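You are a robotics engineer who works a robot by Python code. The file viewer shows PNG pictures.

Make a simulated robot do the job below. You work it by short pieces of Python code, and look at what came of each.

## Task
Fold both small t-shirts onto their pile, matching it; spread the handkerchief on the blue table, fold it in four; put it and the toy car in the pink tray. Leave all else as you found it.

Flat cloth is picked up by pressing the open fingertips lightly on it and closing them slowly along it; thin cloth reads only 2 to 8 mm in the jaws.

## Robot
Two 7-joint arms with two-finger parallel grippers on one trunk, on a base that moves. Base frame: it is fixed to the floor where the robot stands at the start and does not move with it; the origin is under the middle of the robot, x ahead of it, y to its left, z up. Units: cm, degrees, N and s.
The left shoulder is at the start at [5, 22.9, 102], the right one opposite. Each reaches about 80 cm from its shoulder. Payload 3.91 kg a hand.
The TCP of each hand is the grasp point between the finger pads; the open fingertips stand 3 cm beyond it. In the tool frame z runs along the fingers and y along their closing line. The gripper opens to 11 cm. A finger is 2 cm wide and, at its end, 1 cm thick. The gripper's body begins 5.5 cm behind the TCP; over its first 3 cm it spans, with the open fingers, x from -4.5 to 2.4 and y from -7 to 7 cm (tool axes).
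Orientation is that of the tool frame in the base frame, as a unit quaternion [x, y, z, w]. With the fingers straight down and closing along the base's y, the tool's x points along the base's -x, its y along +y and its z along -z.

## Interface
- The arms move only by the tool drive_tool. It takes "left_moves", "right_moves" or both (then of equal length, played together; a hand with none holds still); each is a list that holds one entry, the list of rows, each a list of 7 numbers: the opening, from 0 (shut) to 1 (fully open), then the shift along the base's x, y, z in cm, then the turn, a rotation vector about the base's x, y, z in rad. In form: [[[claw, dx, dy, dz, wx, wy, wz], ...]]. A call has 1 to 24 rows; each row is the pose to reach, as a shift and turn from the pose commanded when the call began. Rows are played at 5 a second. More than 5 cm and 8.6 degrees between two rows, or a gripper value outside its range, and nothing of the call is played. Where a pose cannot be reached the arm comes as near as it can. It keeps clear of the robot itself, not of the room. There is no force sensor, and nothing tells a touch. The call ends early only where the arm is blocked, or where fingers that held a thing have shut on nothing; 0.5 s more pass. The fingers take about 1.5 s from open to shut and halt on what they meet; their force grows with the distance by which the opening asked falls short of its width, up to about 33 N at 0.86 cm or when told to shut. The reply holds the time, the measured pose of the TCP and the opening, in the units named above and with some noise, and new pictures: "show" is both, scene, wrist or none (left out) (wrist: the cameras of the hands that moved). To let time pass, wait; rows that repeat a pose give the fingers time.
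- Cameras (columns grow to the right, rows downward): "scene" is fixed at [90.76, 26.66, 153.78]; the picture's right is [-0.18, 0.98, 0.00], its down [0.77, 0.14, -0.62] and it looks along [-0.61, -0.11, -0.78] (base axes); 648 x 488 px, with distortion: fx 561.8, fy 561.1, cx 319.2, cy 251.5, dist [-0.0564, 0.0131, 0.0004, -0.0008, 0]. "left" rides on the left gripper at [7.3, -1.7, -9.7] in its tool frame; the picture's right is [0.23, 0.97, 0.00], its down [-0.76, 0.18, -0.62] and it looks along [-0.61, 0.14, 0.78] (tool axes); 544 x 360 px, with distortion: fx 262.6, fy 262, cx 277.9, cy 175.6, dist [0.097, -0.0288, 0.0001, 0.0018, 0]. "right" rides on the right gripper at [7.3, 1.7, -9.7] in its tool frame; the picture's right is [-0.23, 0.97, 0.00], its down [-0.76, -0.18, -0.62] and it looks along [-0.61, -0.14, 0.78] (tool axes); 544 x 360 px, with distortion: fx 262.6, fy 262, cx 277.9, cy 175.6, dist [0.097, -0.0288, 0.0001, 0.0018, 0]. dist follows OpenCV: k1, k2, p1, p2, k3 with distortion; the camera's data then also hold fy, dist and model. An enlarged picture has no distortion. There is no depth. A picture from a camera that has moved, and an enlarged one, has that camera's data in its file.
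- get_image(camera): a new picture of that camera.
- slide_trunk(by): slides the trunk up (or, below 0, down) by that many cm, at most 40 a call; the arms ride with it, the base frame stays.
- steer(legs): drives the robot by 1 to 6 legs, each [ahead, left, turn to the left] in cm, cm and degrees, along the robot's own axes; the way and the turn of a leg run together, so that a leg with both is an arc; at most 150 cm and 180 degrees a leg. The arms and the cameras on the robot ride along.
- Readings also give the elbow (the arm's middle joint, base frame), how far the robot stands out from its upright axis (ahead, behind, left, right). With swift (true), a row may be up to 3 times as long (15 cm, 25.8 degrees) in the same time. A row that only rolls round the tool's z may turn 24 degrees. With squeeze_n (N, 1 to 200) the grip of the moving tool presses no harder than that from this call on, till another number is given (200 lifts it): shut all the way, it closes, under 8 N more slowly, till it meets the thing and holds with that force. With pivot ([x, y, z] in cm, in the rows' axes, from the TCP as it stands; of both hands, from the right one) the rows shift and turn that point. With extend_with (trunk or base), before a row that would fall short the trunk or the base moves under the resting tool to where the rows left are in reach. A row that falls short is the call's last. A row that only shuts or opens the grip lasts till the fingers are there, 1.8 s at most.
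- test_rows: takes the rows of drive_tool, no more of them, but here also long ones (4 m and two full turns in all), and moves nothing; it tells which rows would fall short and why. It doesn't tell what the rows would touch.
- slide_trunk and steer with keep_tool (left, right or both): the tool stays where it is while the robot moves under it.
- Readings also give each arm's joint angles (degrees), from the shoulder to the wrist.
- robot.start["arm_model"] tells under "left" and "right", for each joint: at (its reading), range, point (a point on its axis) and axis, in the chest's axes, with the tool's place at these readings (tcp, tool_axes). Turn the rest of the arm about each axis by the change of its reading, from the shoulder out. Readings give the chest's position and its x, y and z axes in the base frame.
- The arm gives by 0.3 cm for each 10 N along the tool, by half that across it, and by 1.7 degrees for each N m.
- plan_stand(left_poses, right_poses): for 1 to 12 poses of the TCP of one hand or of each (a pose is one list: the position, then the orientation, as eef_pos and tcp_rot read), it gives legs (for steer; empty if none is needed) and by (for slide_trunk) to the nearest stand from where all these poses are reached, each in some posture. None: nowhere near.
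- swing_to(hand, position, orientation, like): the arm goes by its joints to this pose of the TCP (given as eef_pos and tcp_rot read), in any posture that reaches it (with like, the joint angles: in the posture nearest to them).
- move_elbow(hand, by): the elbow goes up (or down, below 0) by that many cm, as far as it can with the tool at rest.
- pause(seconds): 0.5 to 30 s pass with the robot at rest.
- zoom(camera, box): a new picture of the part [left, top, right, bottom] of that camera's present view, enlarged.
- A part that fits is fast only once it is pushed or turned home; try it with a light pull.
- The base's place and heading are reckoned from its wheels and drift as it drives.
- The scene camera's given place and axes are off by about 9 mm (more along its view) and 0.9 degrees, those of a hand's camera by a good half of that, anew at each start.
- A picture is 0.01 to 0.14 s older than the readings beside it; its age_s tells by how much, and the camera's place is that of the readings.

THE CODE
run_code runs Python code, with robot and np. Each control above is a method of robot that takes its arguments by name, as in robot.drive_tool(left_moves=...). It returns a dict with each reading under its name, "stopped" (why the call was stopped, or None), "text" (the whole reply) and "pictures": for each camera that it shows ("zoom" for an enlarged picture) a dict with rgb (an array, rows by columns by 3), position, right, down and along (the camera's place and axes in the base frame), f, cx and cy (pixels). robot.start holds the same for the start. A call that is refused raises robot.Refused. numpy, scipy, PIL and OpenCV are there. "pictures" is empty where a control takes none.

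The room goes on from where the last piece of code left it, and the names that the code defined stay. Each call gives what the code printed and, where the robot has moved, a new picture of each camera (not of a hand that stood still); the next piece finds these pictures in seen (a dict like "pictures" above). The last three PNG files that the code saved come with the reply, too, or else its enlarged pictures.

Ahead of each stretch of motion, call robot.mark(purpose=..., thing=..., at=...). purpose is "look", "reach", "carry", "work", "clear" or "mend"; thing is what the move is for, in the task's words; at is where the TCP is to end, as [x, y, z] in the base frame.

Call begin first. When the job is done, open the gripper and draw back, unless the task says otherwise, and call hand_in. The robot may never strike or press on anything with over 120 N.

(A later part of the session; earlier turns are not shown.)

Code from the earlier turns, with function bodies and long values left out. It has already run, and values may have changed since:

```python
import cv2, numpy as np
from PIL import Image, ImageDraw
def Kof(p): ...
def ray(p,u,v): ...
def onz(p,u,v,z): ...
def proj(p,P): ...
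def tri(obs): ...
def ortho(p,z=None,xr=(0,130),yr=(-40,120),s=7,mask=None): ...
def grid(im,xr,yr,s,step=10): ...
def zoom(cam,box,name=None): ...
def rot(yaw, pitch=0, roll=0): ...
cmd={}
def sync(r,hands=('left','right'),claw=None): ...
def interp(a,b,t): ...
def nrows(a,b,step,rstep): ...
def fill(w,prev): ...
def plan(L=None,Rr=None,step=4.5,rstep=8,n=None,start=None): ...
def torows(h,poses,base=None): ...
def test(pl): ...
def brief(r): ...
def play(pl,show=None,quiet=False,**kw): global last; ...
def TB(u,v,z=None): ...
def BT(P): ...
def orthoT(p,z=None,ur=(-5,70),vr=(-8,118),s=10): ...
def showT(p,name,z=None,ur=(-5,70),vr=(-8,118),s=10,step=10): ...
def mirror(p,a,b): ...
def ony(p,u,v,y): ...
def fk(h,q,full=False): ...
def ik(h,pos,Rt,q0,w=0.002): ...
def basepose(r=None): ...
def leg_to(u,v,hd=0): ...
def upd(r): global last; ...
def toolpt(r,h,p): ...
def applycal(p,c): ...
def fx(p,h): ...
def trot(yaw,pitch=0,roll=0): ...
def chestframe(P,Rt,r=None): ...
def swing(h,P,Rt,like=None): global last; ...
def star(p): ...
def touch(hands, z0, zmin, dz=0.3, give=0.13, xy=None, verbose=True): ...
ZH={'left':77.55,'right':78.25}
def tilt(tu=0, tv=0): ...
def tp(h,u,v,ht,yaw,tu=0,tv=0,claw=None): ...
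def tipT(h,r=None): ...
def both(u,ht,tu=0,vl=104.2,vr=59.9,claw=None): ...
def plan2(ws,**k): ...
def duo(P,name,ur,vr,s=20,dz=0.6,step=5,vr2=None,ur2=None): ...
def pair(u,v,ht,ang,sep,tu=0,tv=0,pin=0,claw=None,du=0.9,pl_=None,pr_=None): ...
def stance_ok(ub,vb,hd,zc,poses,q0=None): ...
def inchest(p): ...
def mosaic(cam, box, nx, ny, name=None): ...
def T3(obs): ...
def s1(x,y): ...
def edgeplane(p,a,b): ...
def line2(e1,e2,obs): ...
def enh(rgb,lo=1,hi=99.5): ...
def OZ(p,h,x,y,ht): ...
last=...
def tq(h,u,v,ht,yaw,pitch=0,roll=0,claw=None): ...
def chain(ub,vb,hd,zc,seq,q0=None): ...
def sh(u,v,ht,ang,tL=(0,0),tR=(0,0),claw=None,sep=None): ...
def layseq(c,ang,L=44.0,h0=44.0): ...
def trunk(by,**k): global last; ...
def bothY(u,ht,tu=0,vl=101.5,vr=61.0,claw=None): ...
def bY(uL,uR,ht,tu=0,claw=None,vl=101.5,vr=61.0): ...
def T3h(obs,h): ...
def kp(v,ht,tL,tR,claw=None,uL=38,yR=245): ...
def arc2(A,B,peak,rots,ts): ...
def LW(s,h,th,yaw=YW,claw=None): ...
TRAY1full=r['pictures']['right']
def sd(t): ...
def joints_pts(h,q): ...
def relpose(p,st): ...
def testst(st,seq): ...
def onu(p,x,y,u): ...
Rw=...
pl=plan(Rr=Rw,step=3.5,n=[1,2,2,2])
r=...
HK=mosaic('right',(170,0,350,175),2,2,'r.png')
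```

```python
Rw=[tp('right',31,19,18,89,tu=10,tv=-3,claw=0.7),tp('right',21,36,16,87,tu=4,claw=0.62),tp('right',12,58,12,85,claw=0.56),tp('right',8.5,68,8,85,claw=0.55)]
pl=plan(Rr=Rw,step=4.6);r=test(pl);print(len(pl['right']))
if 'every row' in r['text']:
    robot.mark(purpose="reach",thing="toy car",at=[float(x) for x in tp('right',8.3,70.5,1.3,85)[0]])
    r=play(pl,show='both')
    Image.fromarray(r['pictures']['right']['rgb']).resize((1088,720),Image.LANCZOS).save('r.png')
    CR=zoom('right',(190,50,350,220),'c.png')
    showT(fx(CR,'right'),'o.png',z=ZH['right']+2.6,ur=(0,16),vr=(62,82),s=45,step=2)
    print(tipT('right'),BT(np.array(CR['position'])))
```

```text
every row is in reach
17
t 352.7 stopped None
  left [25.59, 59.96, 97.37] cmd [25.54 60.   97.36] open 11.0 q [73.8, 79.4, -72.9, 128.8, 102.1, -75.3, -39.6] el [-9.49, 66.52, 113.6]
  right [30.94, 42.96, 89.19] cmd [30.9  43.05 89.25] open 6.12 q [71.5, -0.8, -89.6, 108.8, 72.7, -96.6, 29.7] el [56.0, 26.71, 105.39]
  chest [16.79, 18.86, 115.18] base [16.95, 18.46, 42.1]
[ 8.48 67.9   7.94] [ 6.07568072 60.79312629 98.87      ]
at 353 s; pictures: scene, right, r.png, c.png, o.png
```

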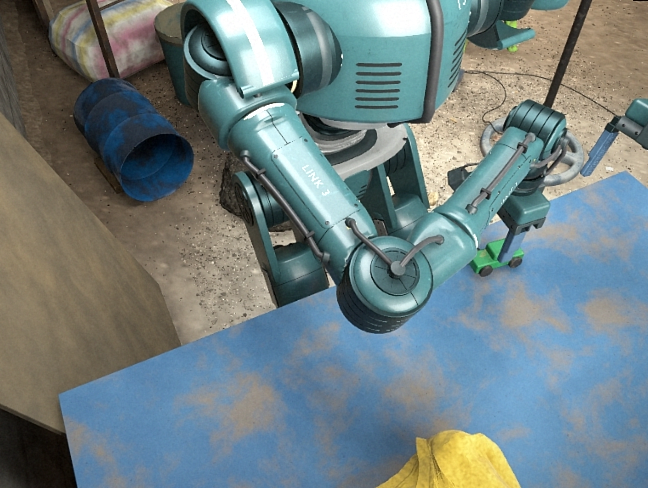

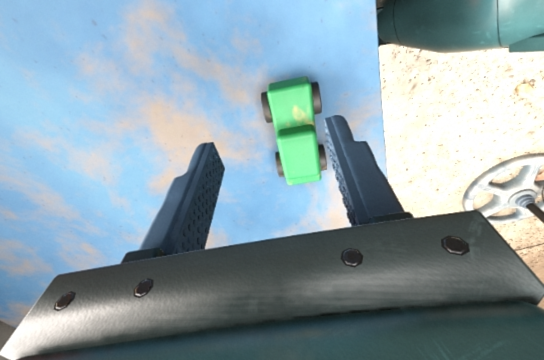

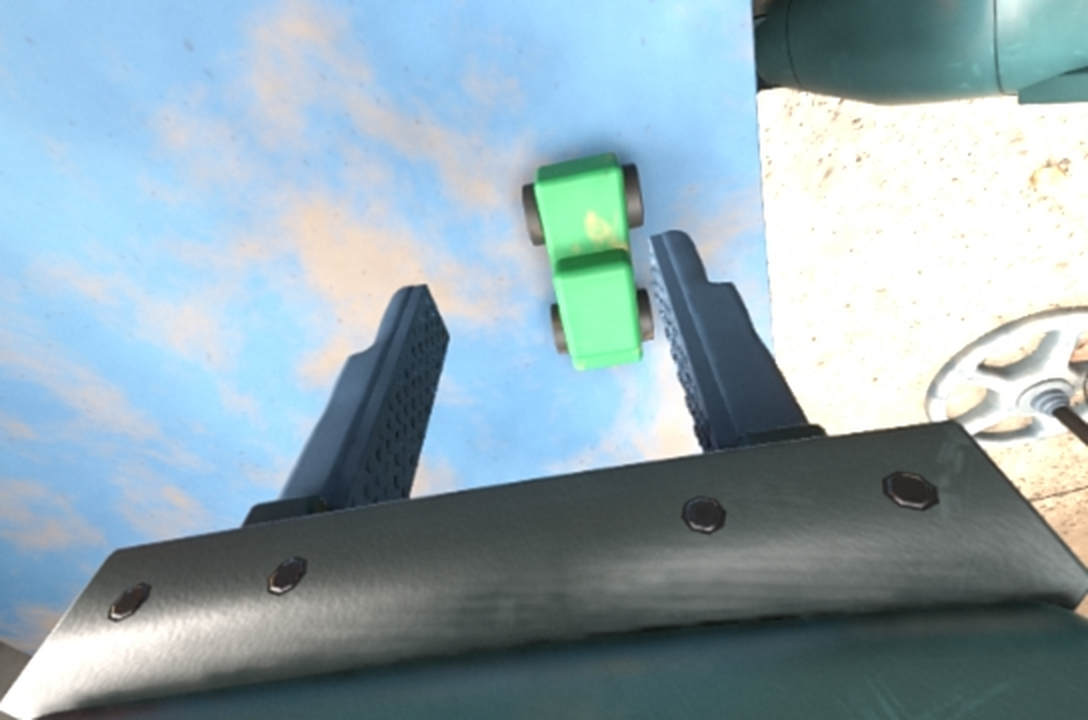

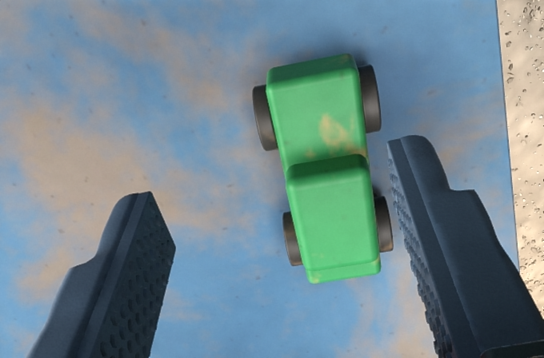

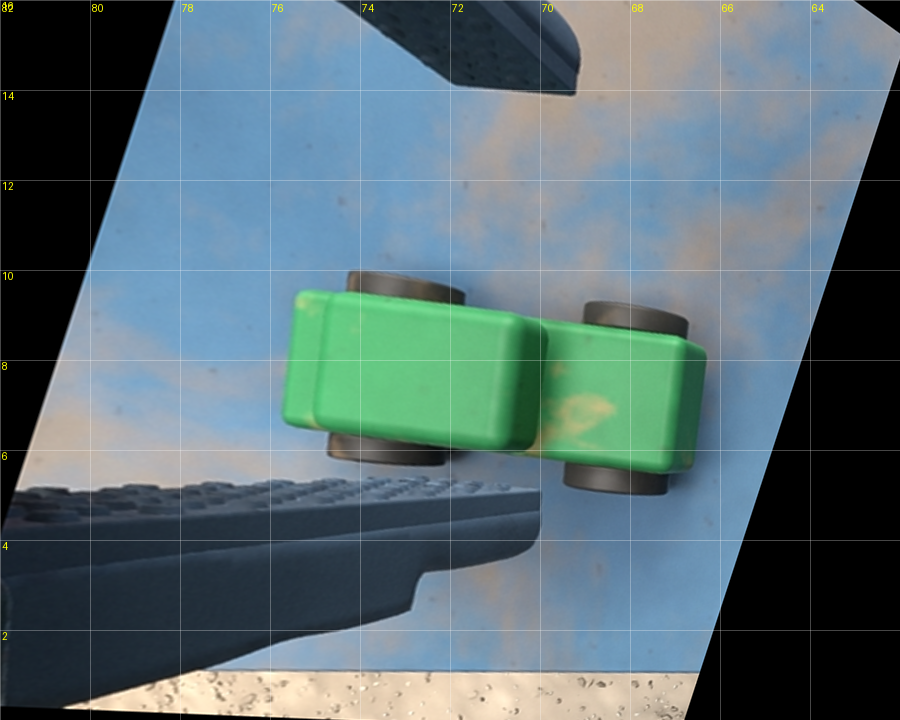

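```python
Rw=[tp('right',7.7,70.9,5.5,83.5,claw=0.5),tp('right',7.6,71.4,3.6,83.5,claw=0.48),tp('right',7.6,71.4,1.25,83.5,claw=0.46)]
robot.mark(purpose="reach",thing="toy car",at=[float(x) for x in Rw[-1][0]])
pl=plan(Rr=Rw,step=3);r=test(pl)
r=play(pl,show='wrist')
Image.fromarray(r['pictures']['right']['rgb']).resize((1088,720),Image.LANCZOS).save('r.png')
zoom('scene',(455,205,545,290),'s.png')
zoom('left',(150,10,250,120),'l.png')
```

```text
every row is in reach
t 354.1 stopped None
  left [25.57, 59.97, 97.36] cmd [25.54 60.   97.36] open 11.0 q [73.8, 79.4, -72.9, 128.8, 102.1, -75.3, -39.6] el [-9.49, 66.52, 113.6]
  right [28.21, 45.24, 82.48] cmd [28.17 45.27 82.5 ] open 5.11 q [65.5, -6.7, -96.7, 98.0, 65.5, -90.2, 28.4] el [52.71, 27.9, 102.29]
  chest [16.78, 18.87, 115.18] base [16.95, 18.46, 42.1]
at 354 s; pictures: scene, right, r.png, s.png, l.png
```

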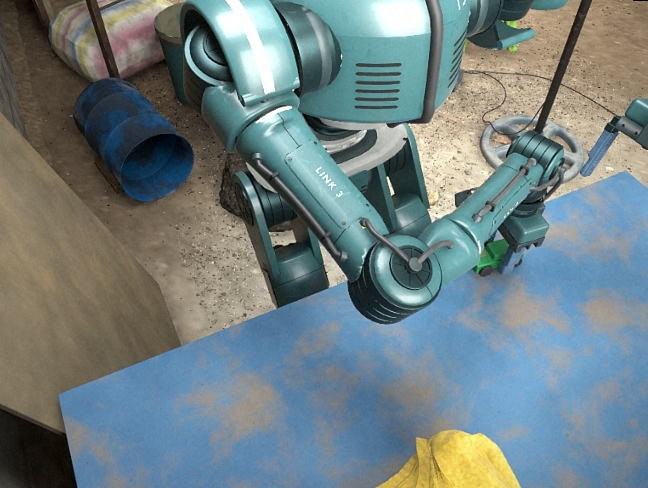

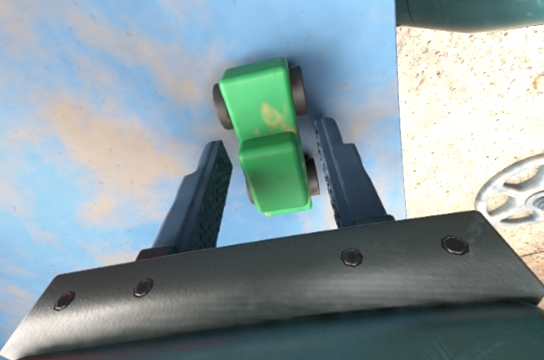

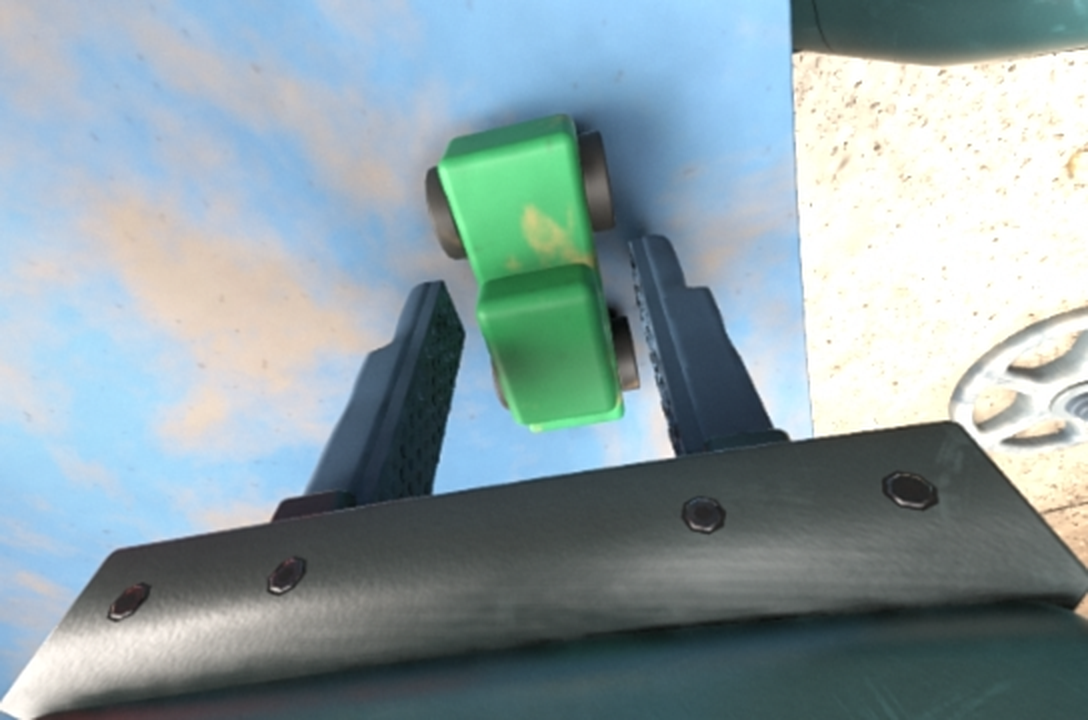

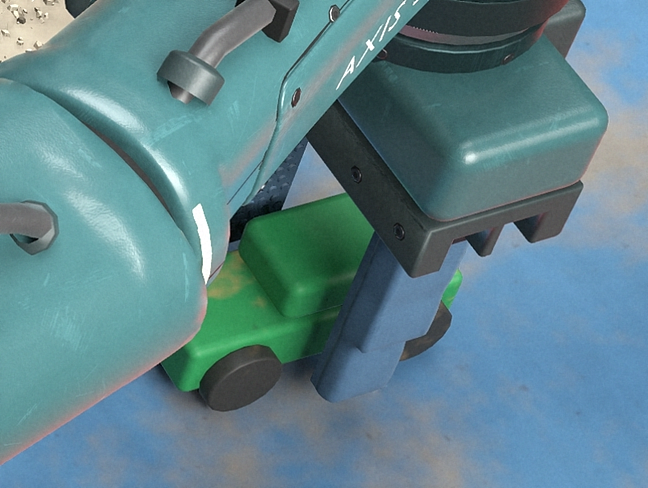

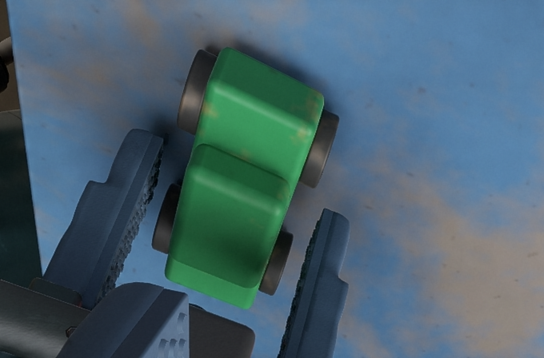

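```python
robot.mark(purpose="carry",thing="toy car",at=[float(x) for x in tp('right',40.2,15.7,1.6,82)[0]])
r=play(plan(Rr=[(None,None,0)]),squeeze_n=15,quiet=True);print(r['right_opening'],r['stopped'])
if 2.6<r['right_opening']<3.6:
    Rw=[tp('right',8.2,70.8,5,83.5),tp('right',12,63,9,83.5),tp('right',20,44,10.5,83),tp('right',25,24,10.5,82.5),tp('right',33,16.8,10,82),tp('right',40.2,15.7,7.5,82)]
    pl=plan(Rr=Rw,step=4.6);t=test(pl);print(len(pl['right']))
    if 'every row' in t['text']:
        r=play(pl,show='both')
        Image.fromarray(r['pictures']['right']['rgb']).resize((1088,720),Image.LANCZOS).save('r.png')
        showT(fx(r['pictures']['right'],'right'),'o.png',z=ZH['right']+4.1,ur=(30,60),vr=(2,32),s=30,step=2)
        print(tipT('right'),BT(np.array(r['right_elbow'])))
```

```text
3.13 None
every row is in reach
19
t 360.2 stopped None
  left [25.56, 59.96, 97.37] cmd [25.54 60.   97.36] open 11.0 q [73.7, 79.4, -73.0, 128.8, 102.1, -75.2, -39.6] el [-9.49, 66.52, 113.6]
  right [87.37, 19.32, 88.71] cmd [87.33 19.47 88.75] open 3.12 q [75.0, 57.4, -79.5, 63.5, 83.9, -84.5, -70.3] el [65.9, -1.4, 110.79]
  chest [16.77, 18.83, 115.2] base [16.95, 18.46, 42.1]
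[40.14 15.56  7.46] [ 10.58692533  11.46328976 110.79      ]
at 360 s; pictures: scene, right, r.png, o.png
```

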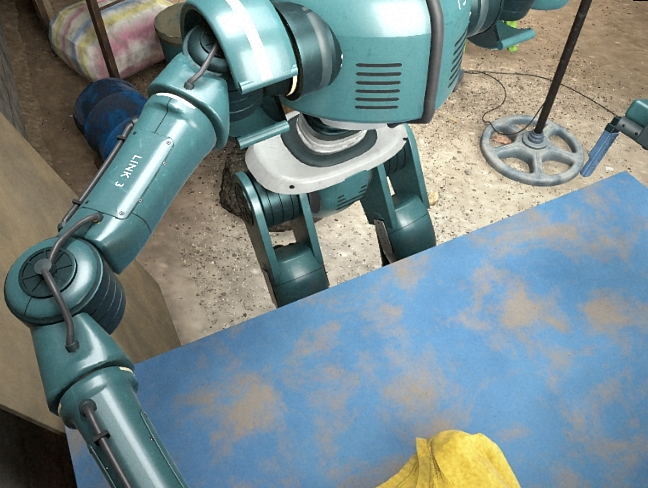

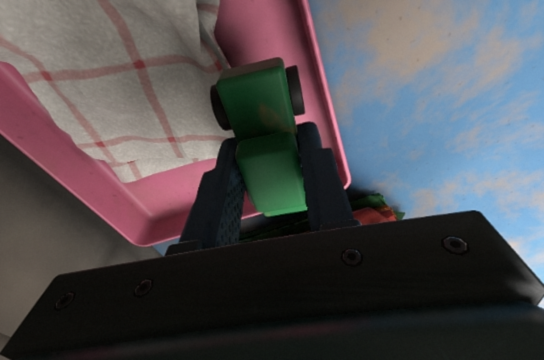

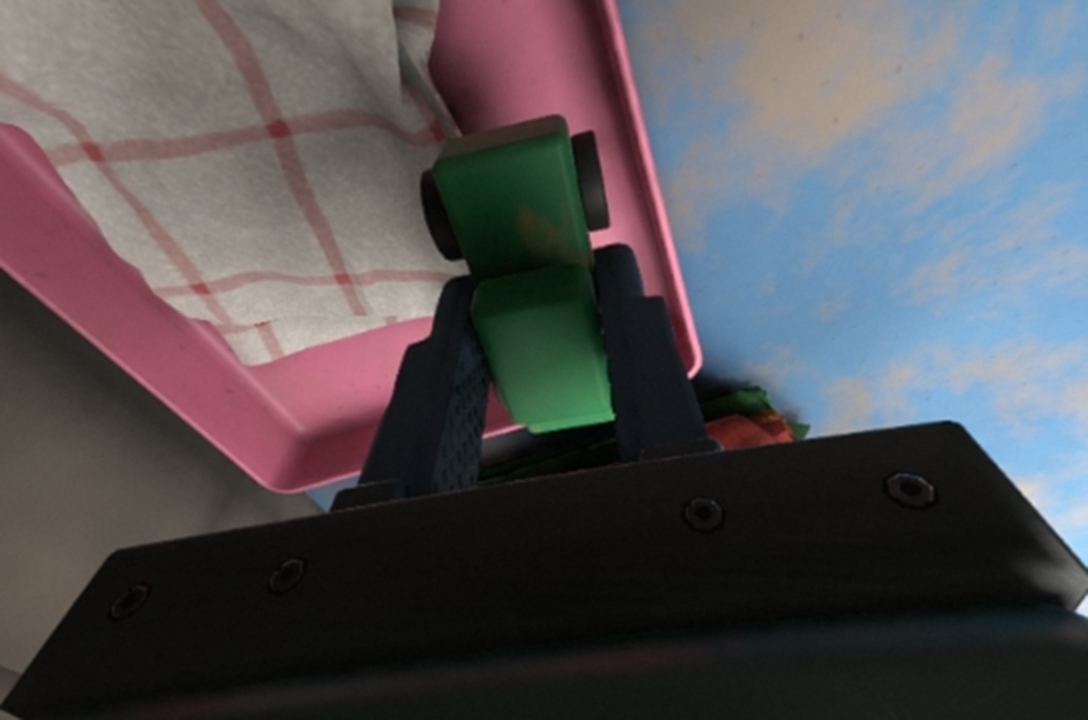

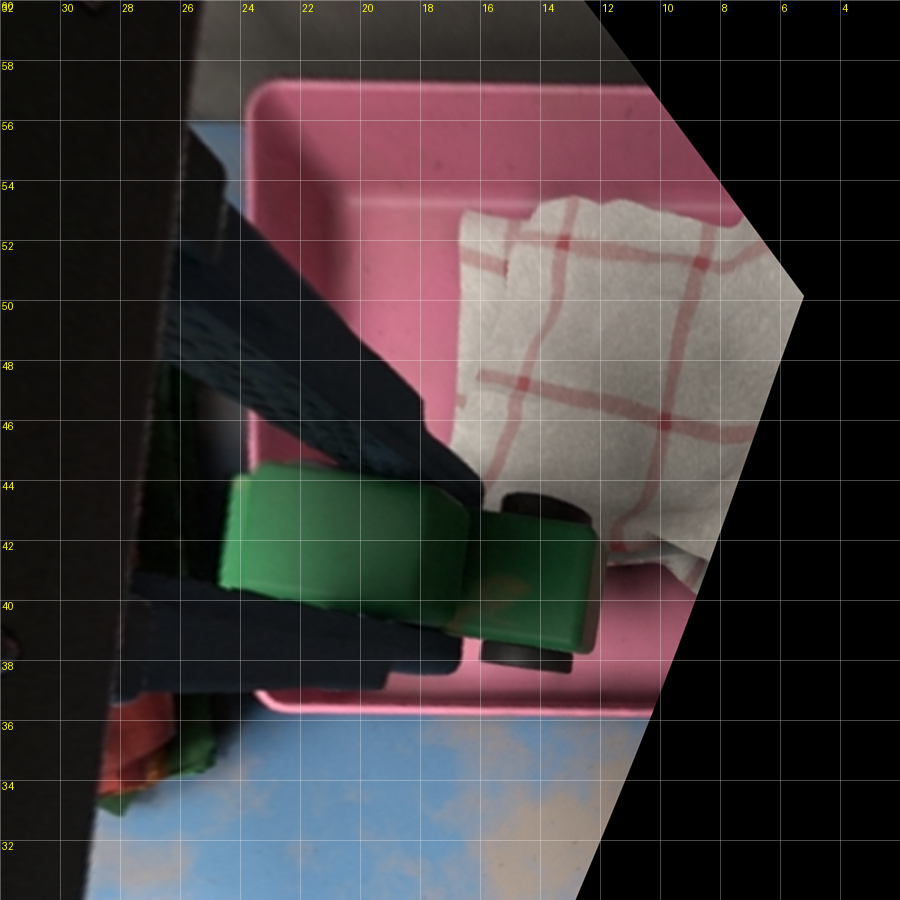

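```python
Rw=[tp('right',40.15,15.8,4.5,82),tp('right',40.15,15.8,1.7,82)]
r=play(plan(Rr=Rw,step=[3,1.5]),show='wrist')
g=r['right_eef_pos'][2]-cmd['right'][0][2];print('give',g)
if g<0.1 and not r['stopped']: r=touch(['right'],cmd['right'][0][2]-0.25,cmd['right'][0][2]-0.55,dz=0.25,give=0.08)
print(tipT('right'),r['right_opening'])
Image.fromarray(robot.get_image(camera='right')['pictures']['right']['rgb']).resize((1088,720),Image.LANCZOS).save('r.png')
```

```text
t 361.4 stopped None
  left [25.52, 59.97, 97.38] cmd [25.54 60.   97.36] open 11.0 q [73.7, 79.4, -73.0, 128.8, 102.1, -75.2, -39.6] el [-9.51, 66.51, 113.7]
  right [87.28, 19.52, 83.14] cmd [87.23 19.52 82.95] open 3.12 q [69.0, 54.6, -79.5, 59.4, 82.9, -77.9, -71.4] el [65.7, -0.4, 108.51]
  chest [16.72, 18.85, 115.22] base [16.95, 18.46, 42.1]
give 0.18999999999999773
[40.2  15.76  1.89] 3.12
at 361 s; pictures: scene, right, r.png
```

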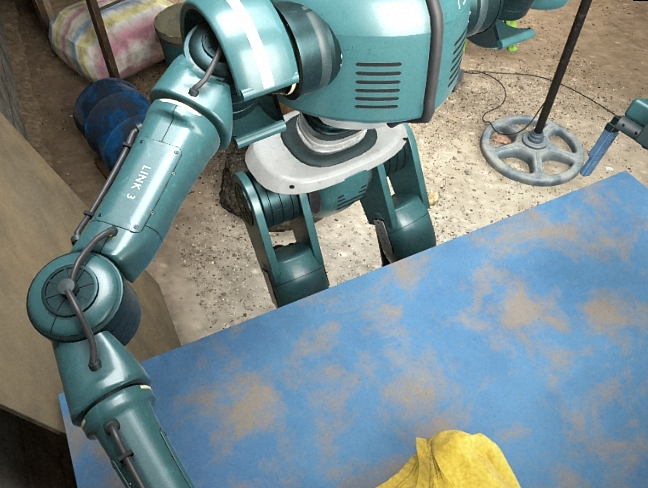

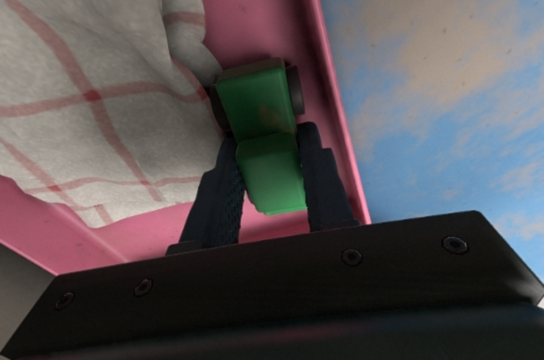

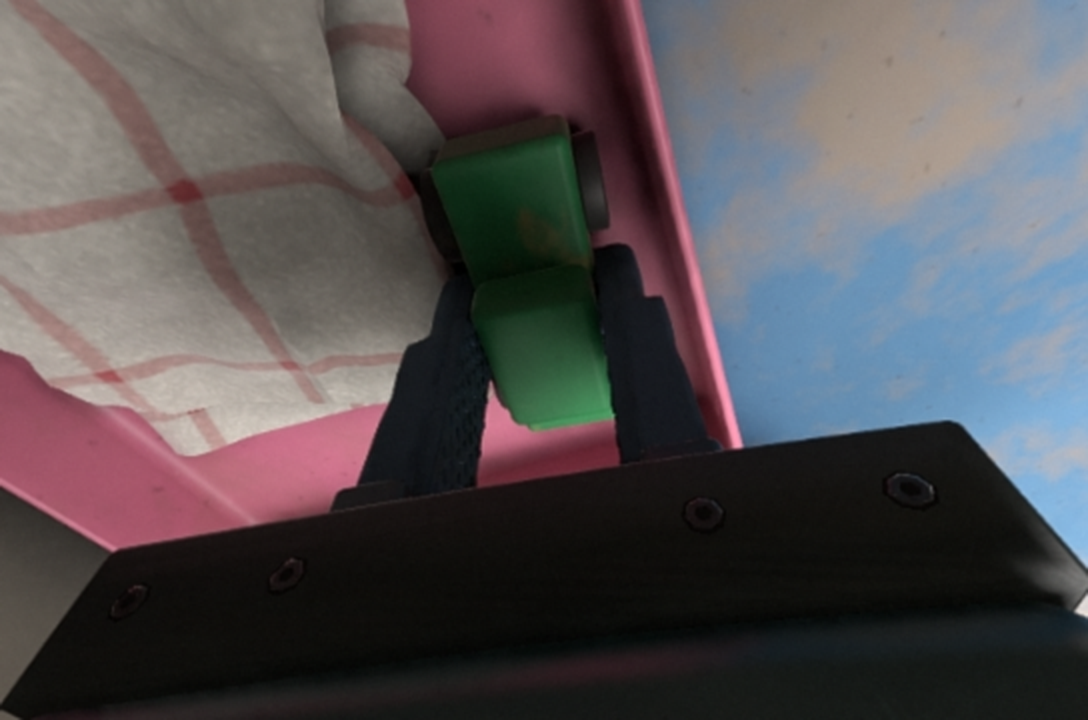

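```python
Rw=[tp('right',40.25,15.8,1.85,82,claw=0.355),tp('right',40.25,15.8,1.85,82,claw=0.355),tp('right',40.25,15.8,7,82,claw=0.36),tp('right',38.5,14,15,84,tu=8,tv=-3,claw=0.75),tp('right',35,12.5,24,86,tu=16,tv=-6,claw=1.0)]
pl=plan(Rr=Rw,step=[3,3,2.7,4.2,4.5]);t=test(pl)
if 'every row' in t['text']:
    robot.mark(purpose="clear",thing="toy car",at=[float(x) for x in Rw[-1][0]])
    r=play(pl,show='both')
    Image.fromarray(r['pictures']['right']['rgb']).resize((1088,720),Image.LANCZOS).save('r.png')
    showT(fx(r['pictures']['right'],'right'),'o.png',z=ZH['right']+2,ur=(30,62),vr=(-2,30),s=28,step=5)
    print(tipT('right'),BT(np.array(r['right_elbow'])))
```

```text
every row is in reach
t 363.9 stopped None
  left [25.58, 59.98, 97.35] cmd [25.54 60.   97.36] open 11.0 q [73.8, 79.4, -72.9, 128.7, 102.2, -75.3, -39.6] el [-9.51, 66.49, 113.62]
  right [84.15, 13.5, 105.19] cmd [ 84.17  13.59 105.12] open 10.96 q [86.5, 78.4, -71.0, 94.9, 78.9, -92.9, -65.5] el [62.01, -11.59, 115.31]
  chest [16.8, 18.88, 115.12] base [16.95, 18.46, 42.1]
[34.94 12.43 24.07] [  1.4399338    5.52184667 115.31      ]
at 364 s; pictures: scene, right, r.png, o.png
```

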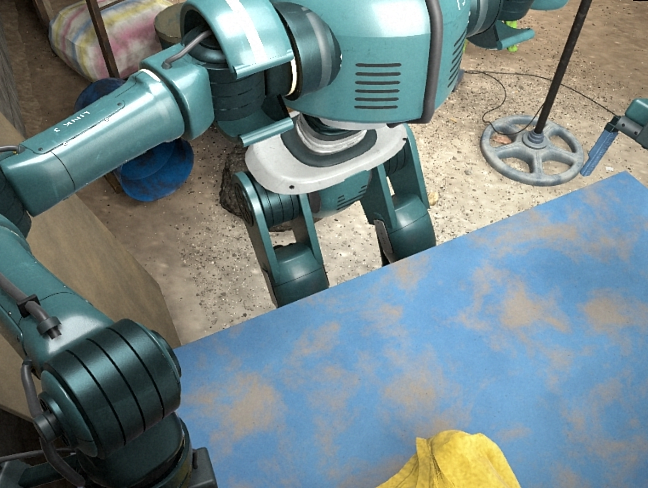

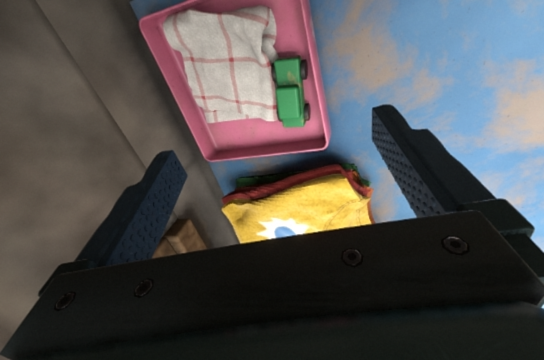

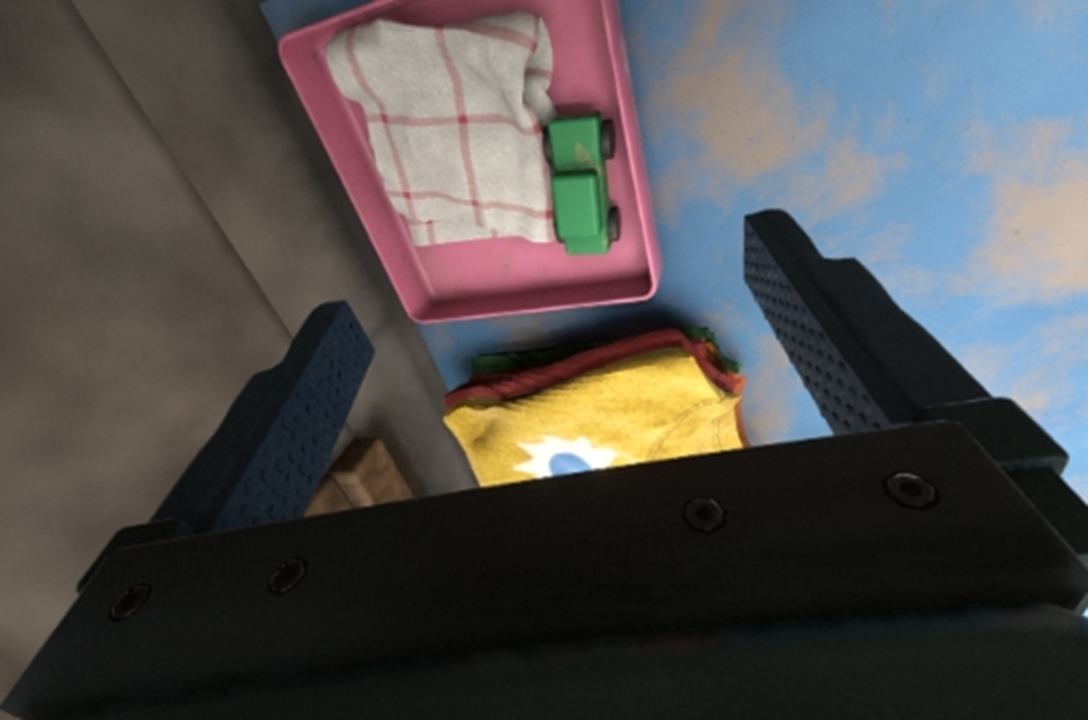

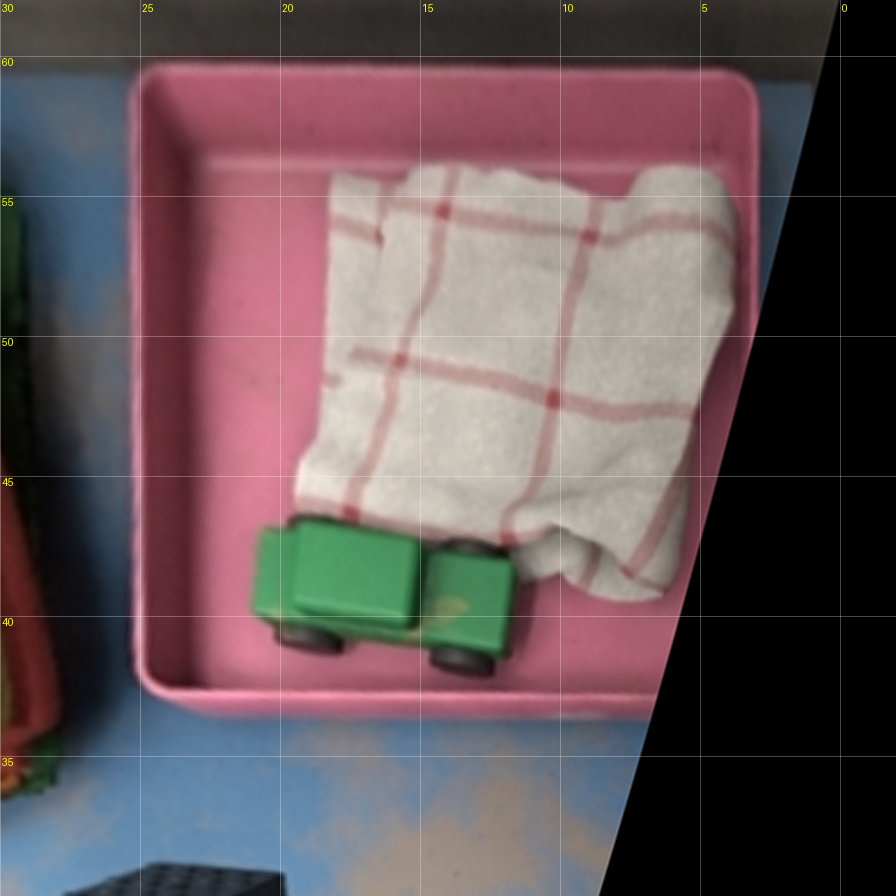

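```python
F=mosaic('right',(135,0,335,165),2,2,'r.png')
pz=zoom('left',(265,170,405,270),'l.png')
Image.fromarray(TRAY1full['rgb'][0:200,320:544]).resize((896,800),Image.LANCZOS).save('p.png')
print(tipT('left'),tipT('right'),last['left_opening'],last['right_opening'])
```

```text
[14.36 83.7  17.02] [34.94 12.43 24.07] 11.0 10.96
at 364 s; pictures: r.png, l.png, p.png
```

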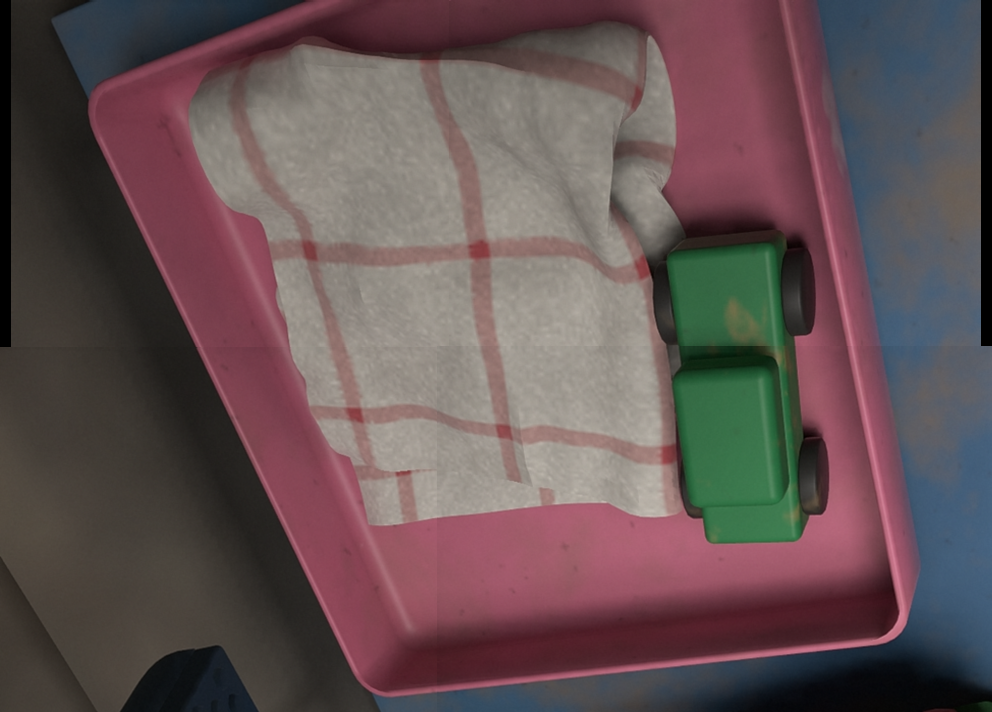

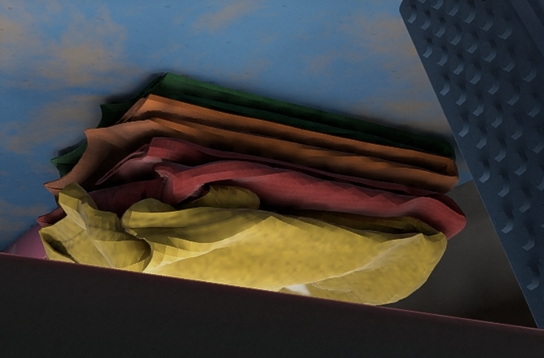

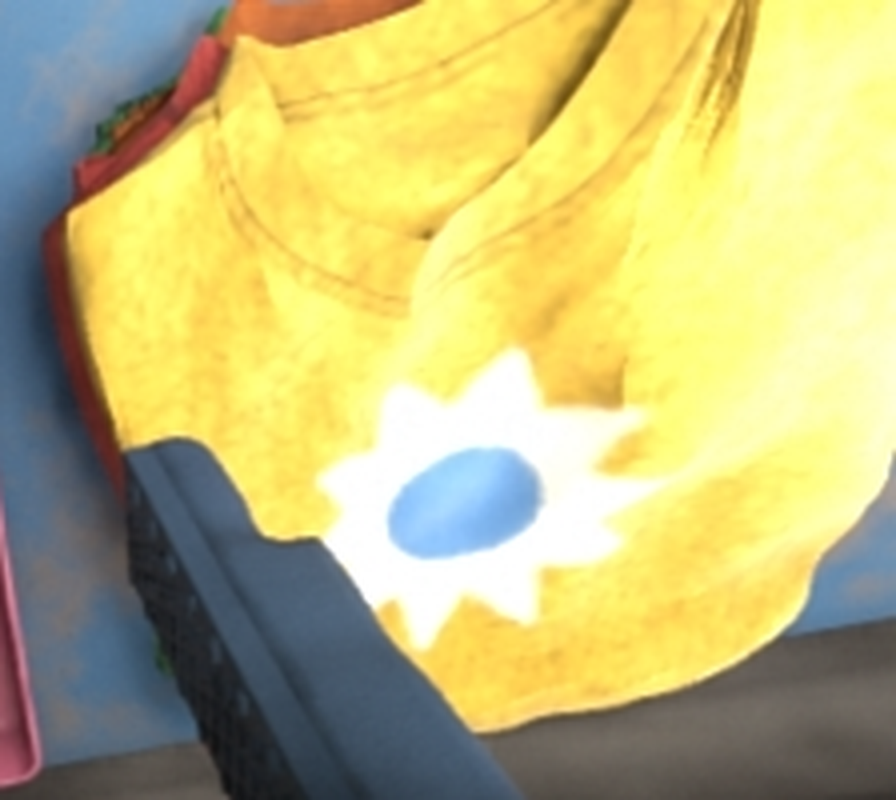

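```python
A_=fx(HK,'right');B_=fx(F,'right')
for k,(p_,q_) in {'far c2':((288,310),(310,251)),'mid c2':((496,327),(479,251)),'mid fold':((480,102),(430,60)),'centre':((720,182),(637,95)),'far c1':((313,493),(354,414)),'L2 corner':((313,608),(370,524)),'kink':((322,73),(305,43)),'up c1':((680,577),(667,455))}.items():
    print(k,T3h([(A_,*p_),(B_,*q_)],'right'))
```

```text
far c2 (array([52.5,  8.8,  3.3]), array([0.09, 0.09]))
mid c2 (array([47. , 10. ,  3.2]), array([0.12, 0.12]))
mid fold (array([45.5,  5.2,  5. ]), array([0.13, 0.13]))
centre (array([41. ,  7.6,  3.3]), array([0.04, 0.04]))
far c1 (array([54. , 14. ,  2.5]), array([0.09, 0.09]))
L2 corner (array([55.9, 18.2,  1.6]), array([0.12, 0.12]))
kink (array([48.9,  4. ,  4.9]), array([0.08, 0.08]))
up c1 (array([43.5, 17.4,  2.4]), array([0.03, 0.03]))
at 364 s; pictures: none, as the robot has not moved
```

Request:
hand_in()

```text
Handed in.
```

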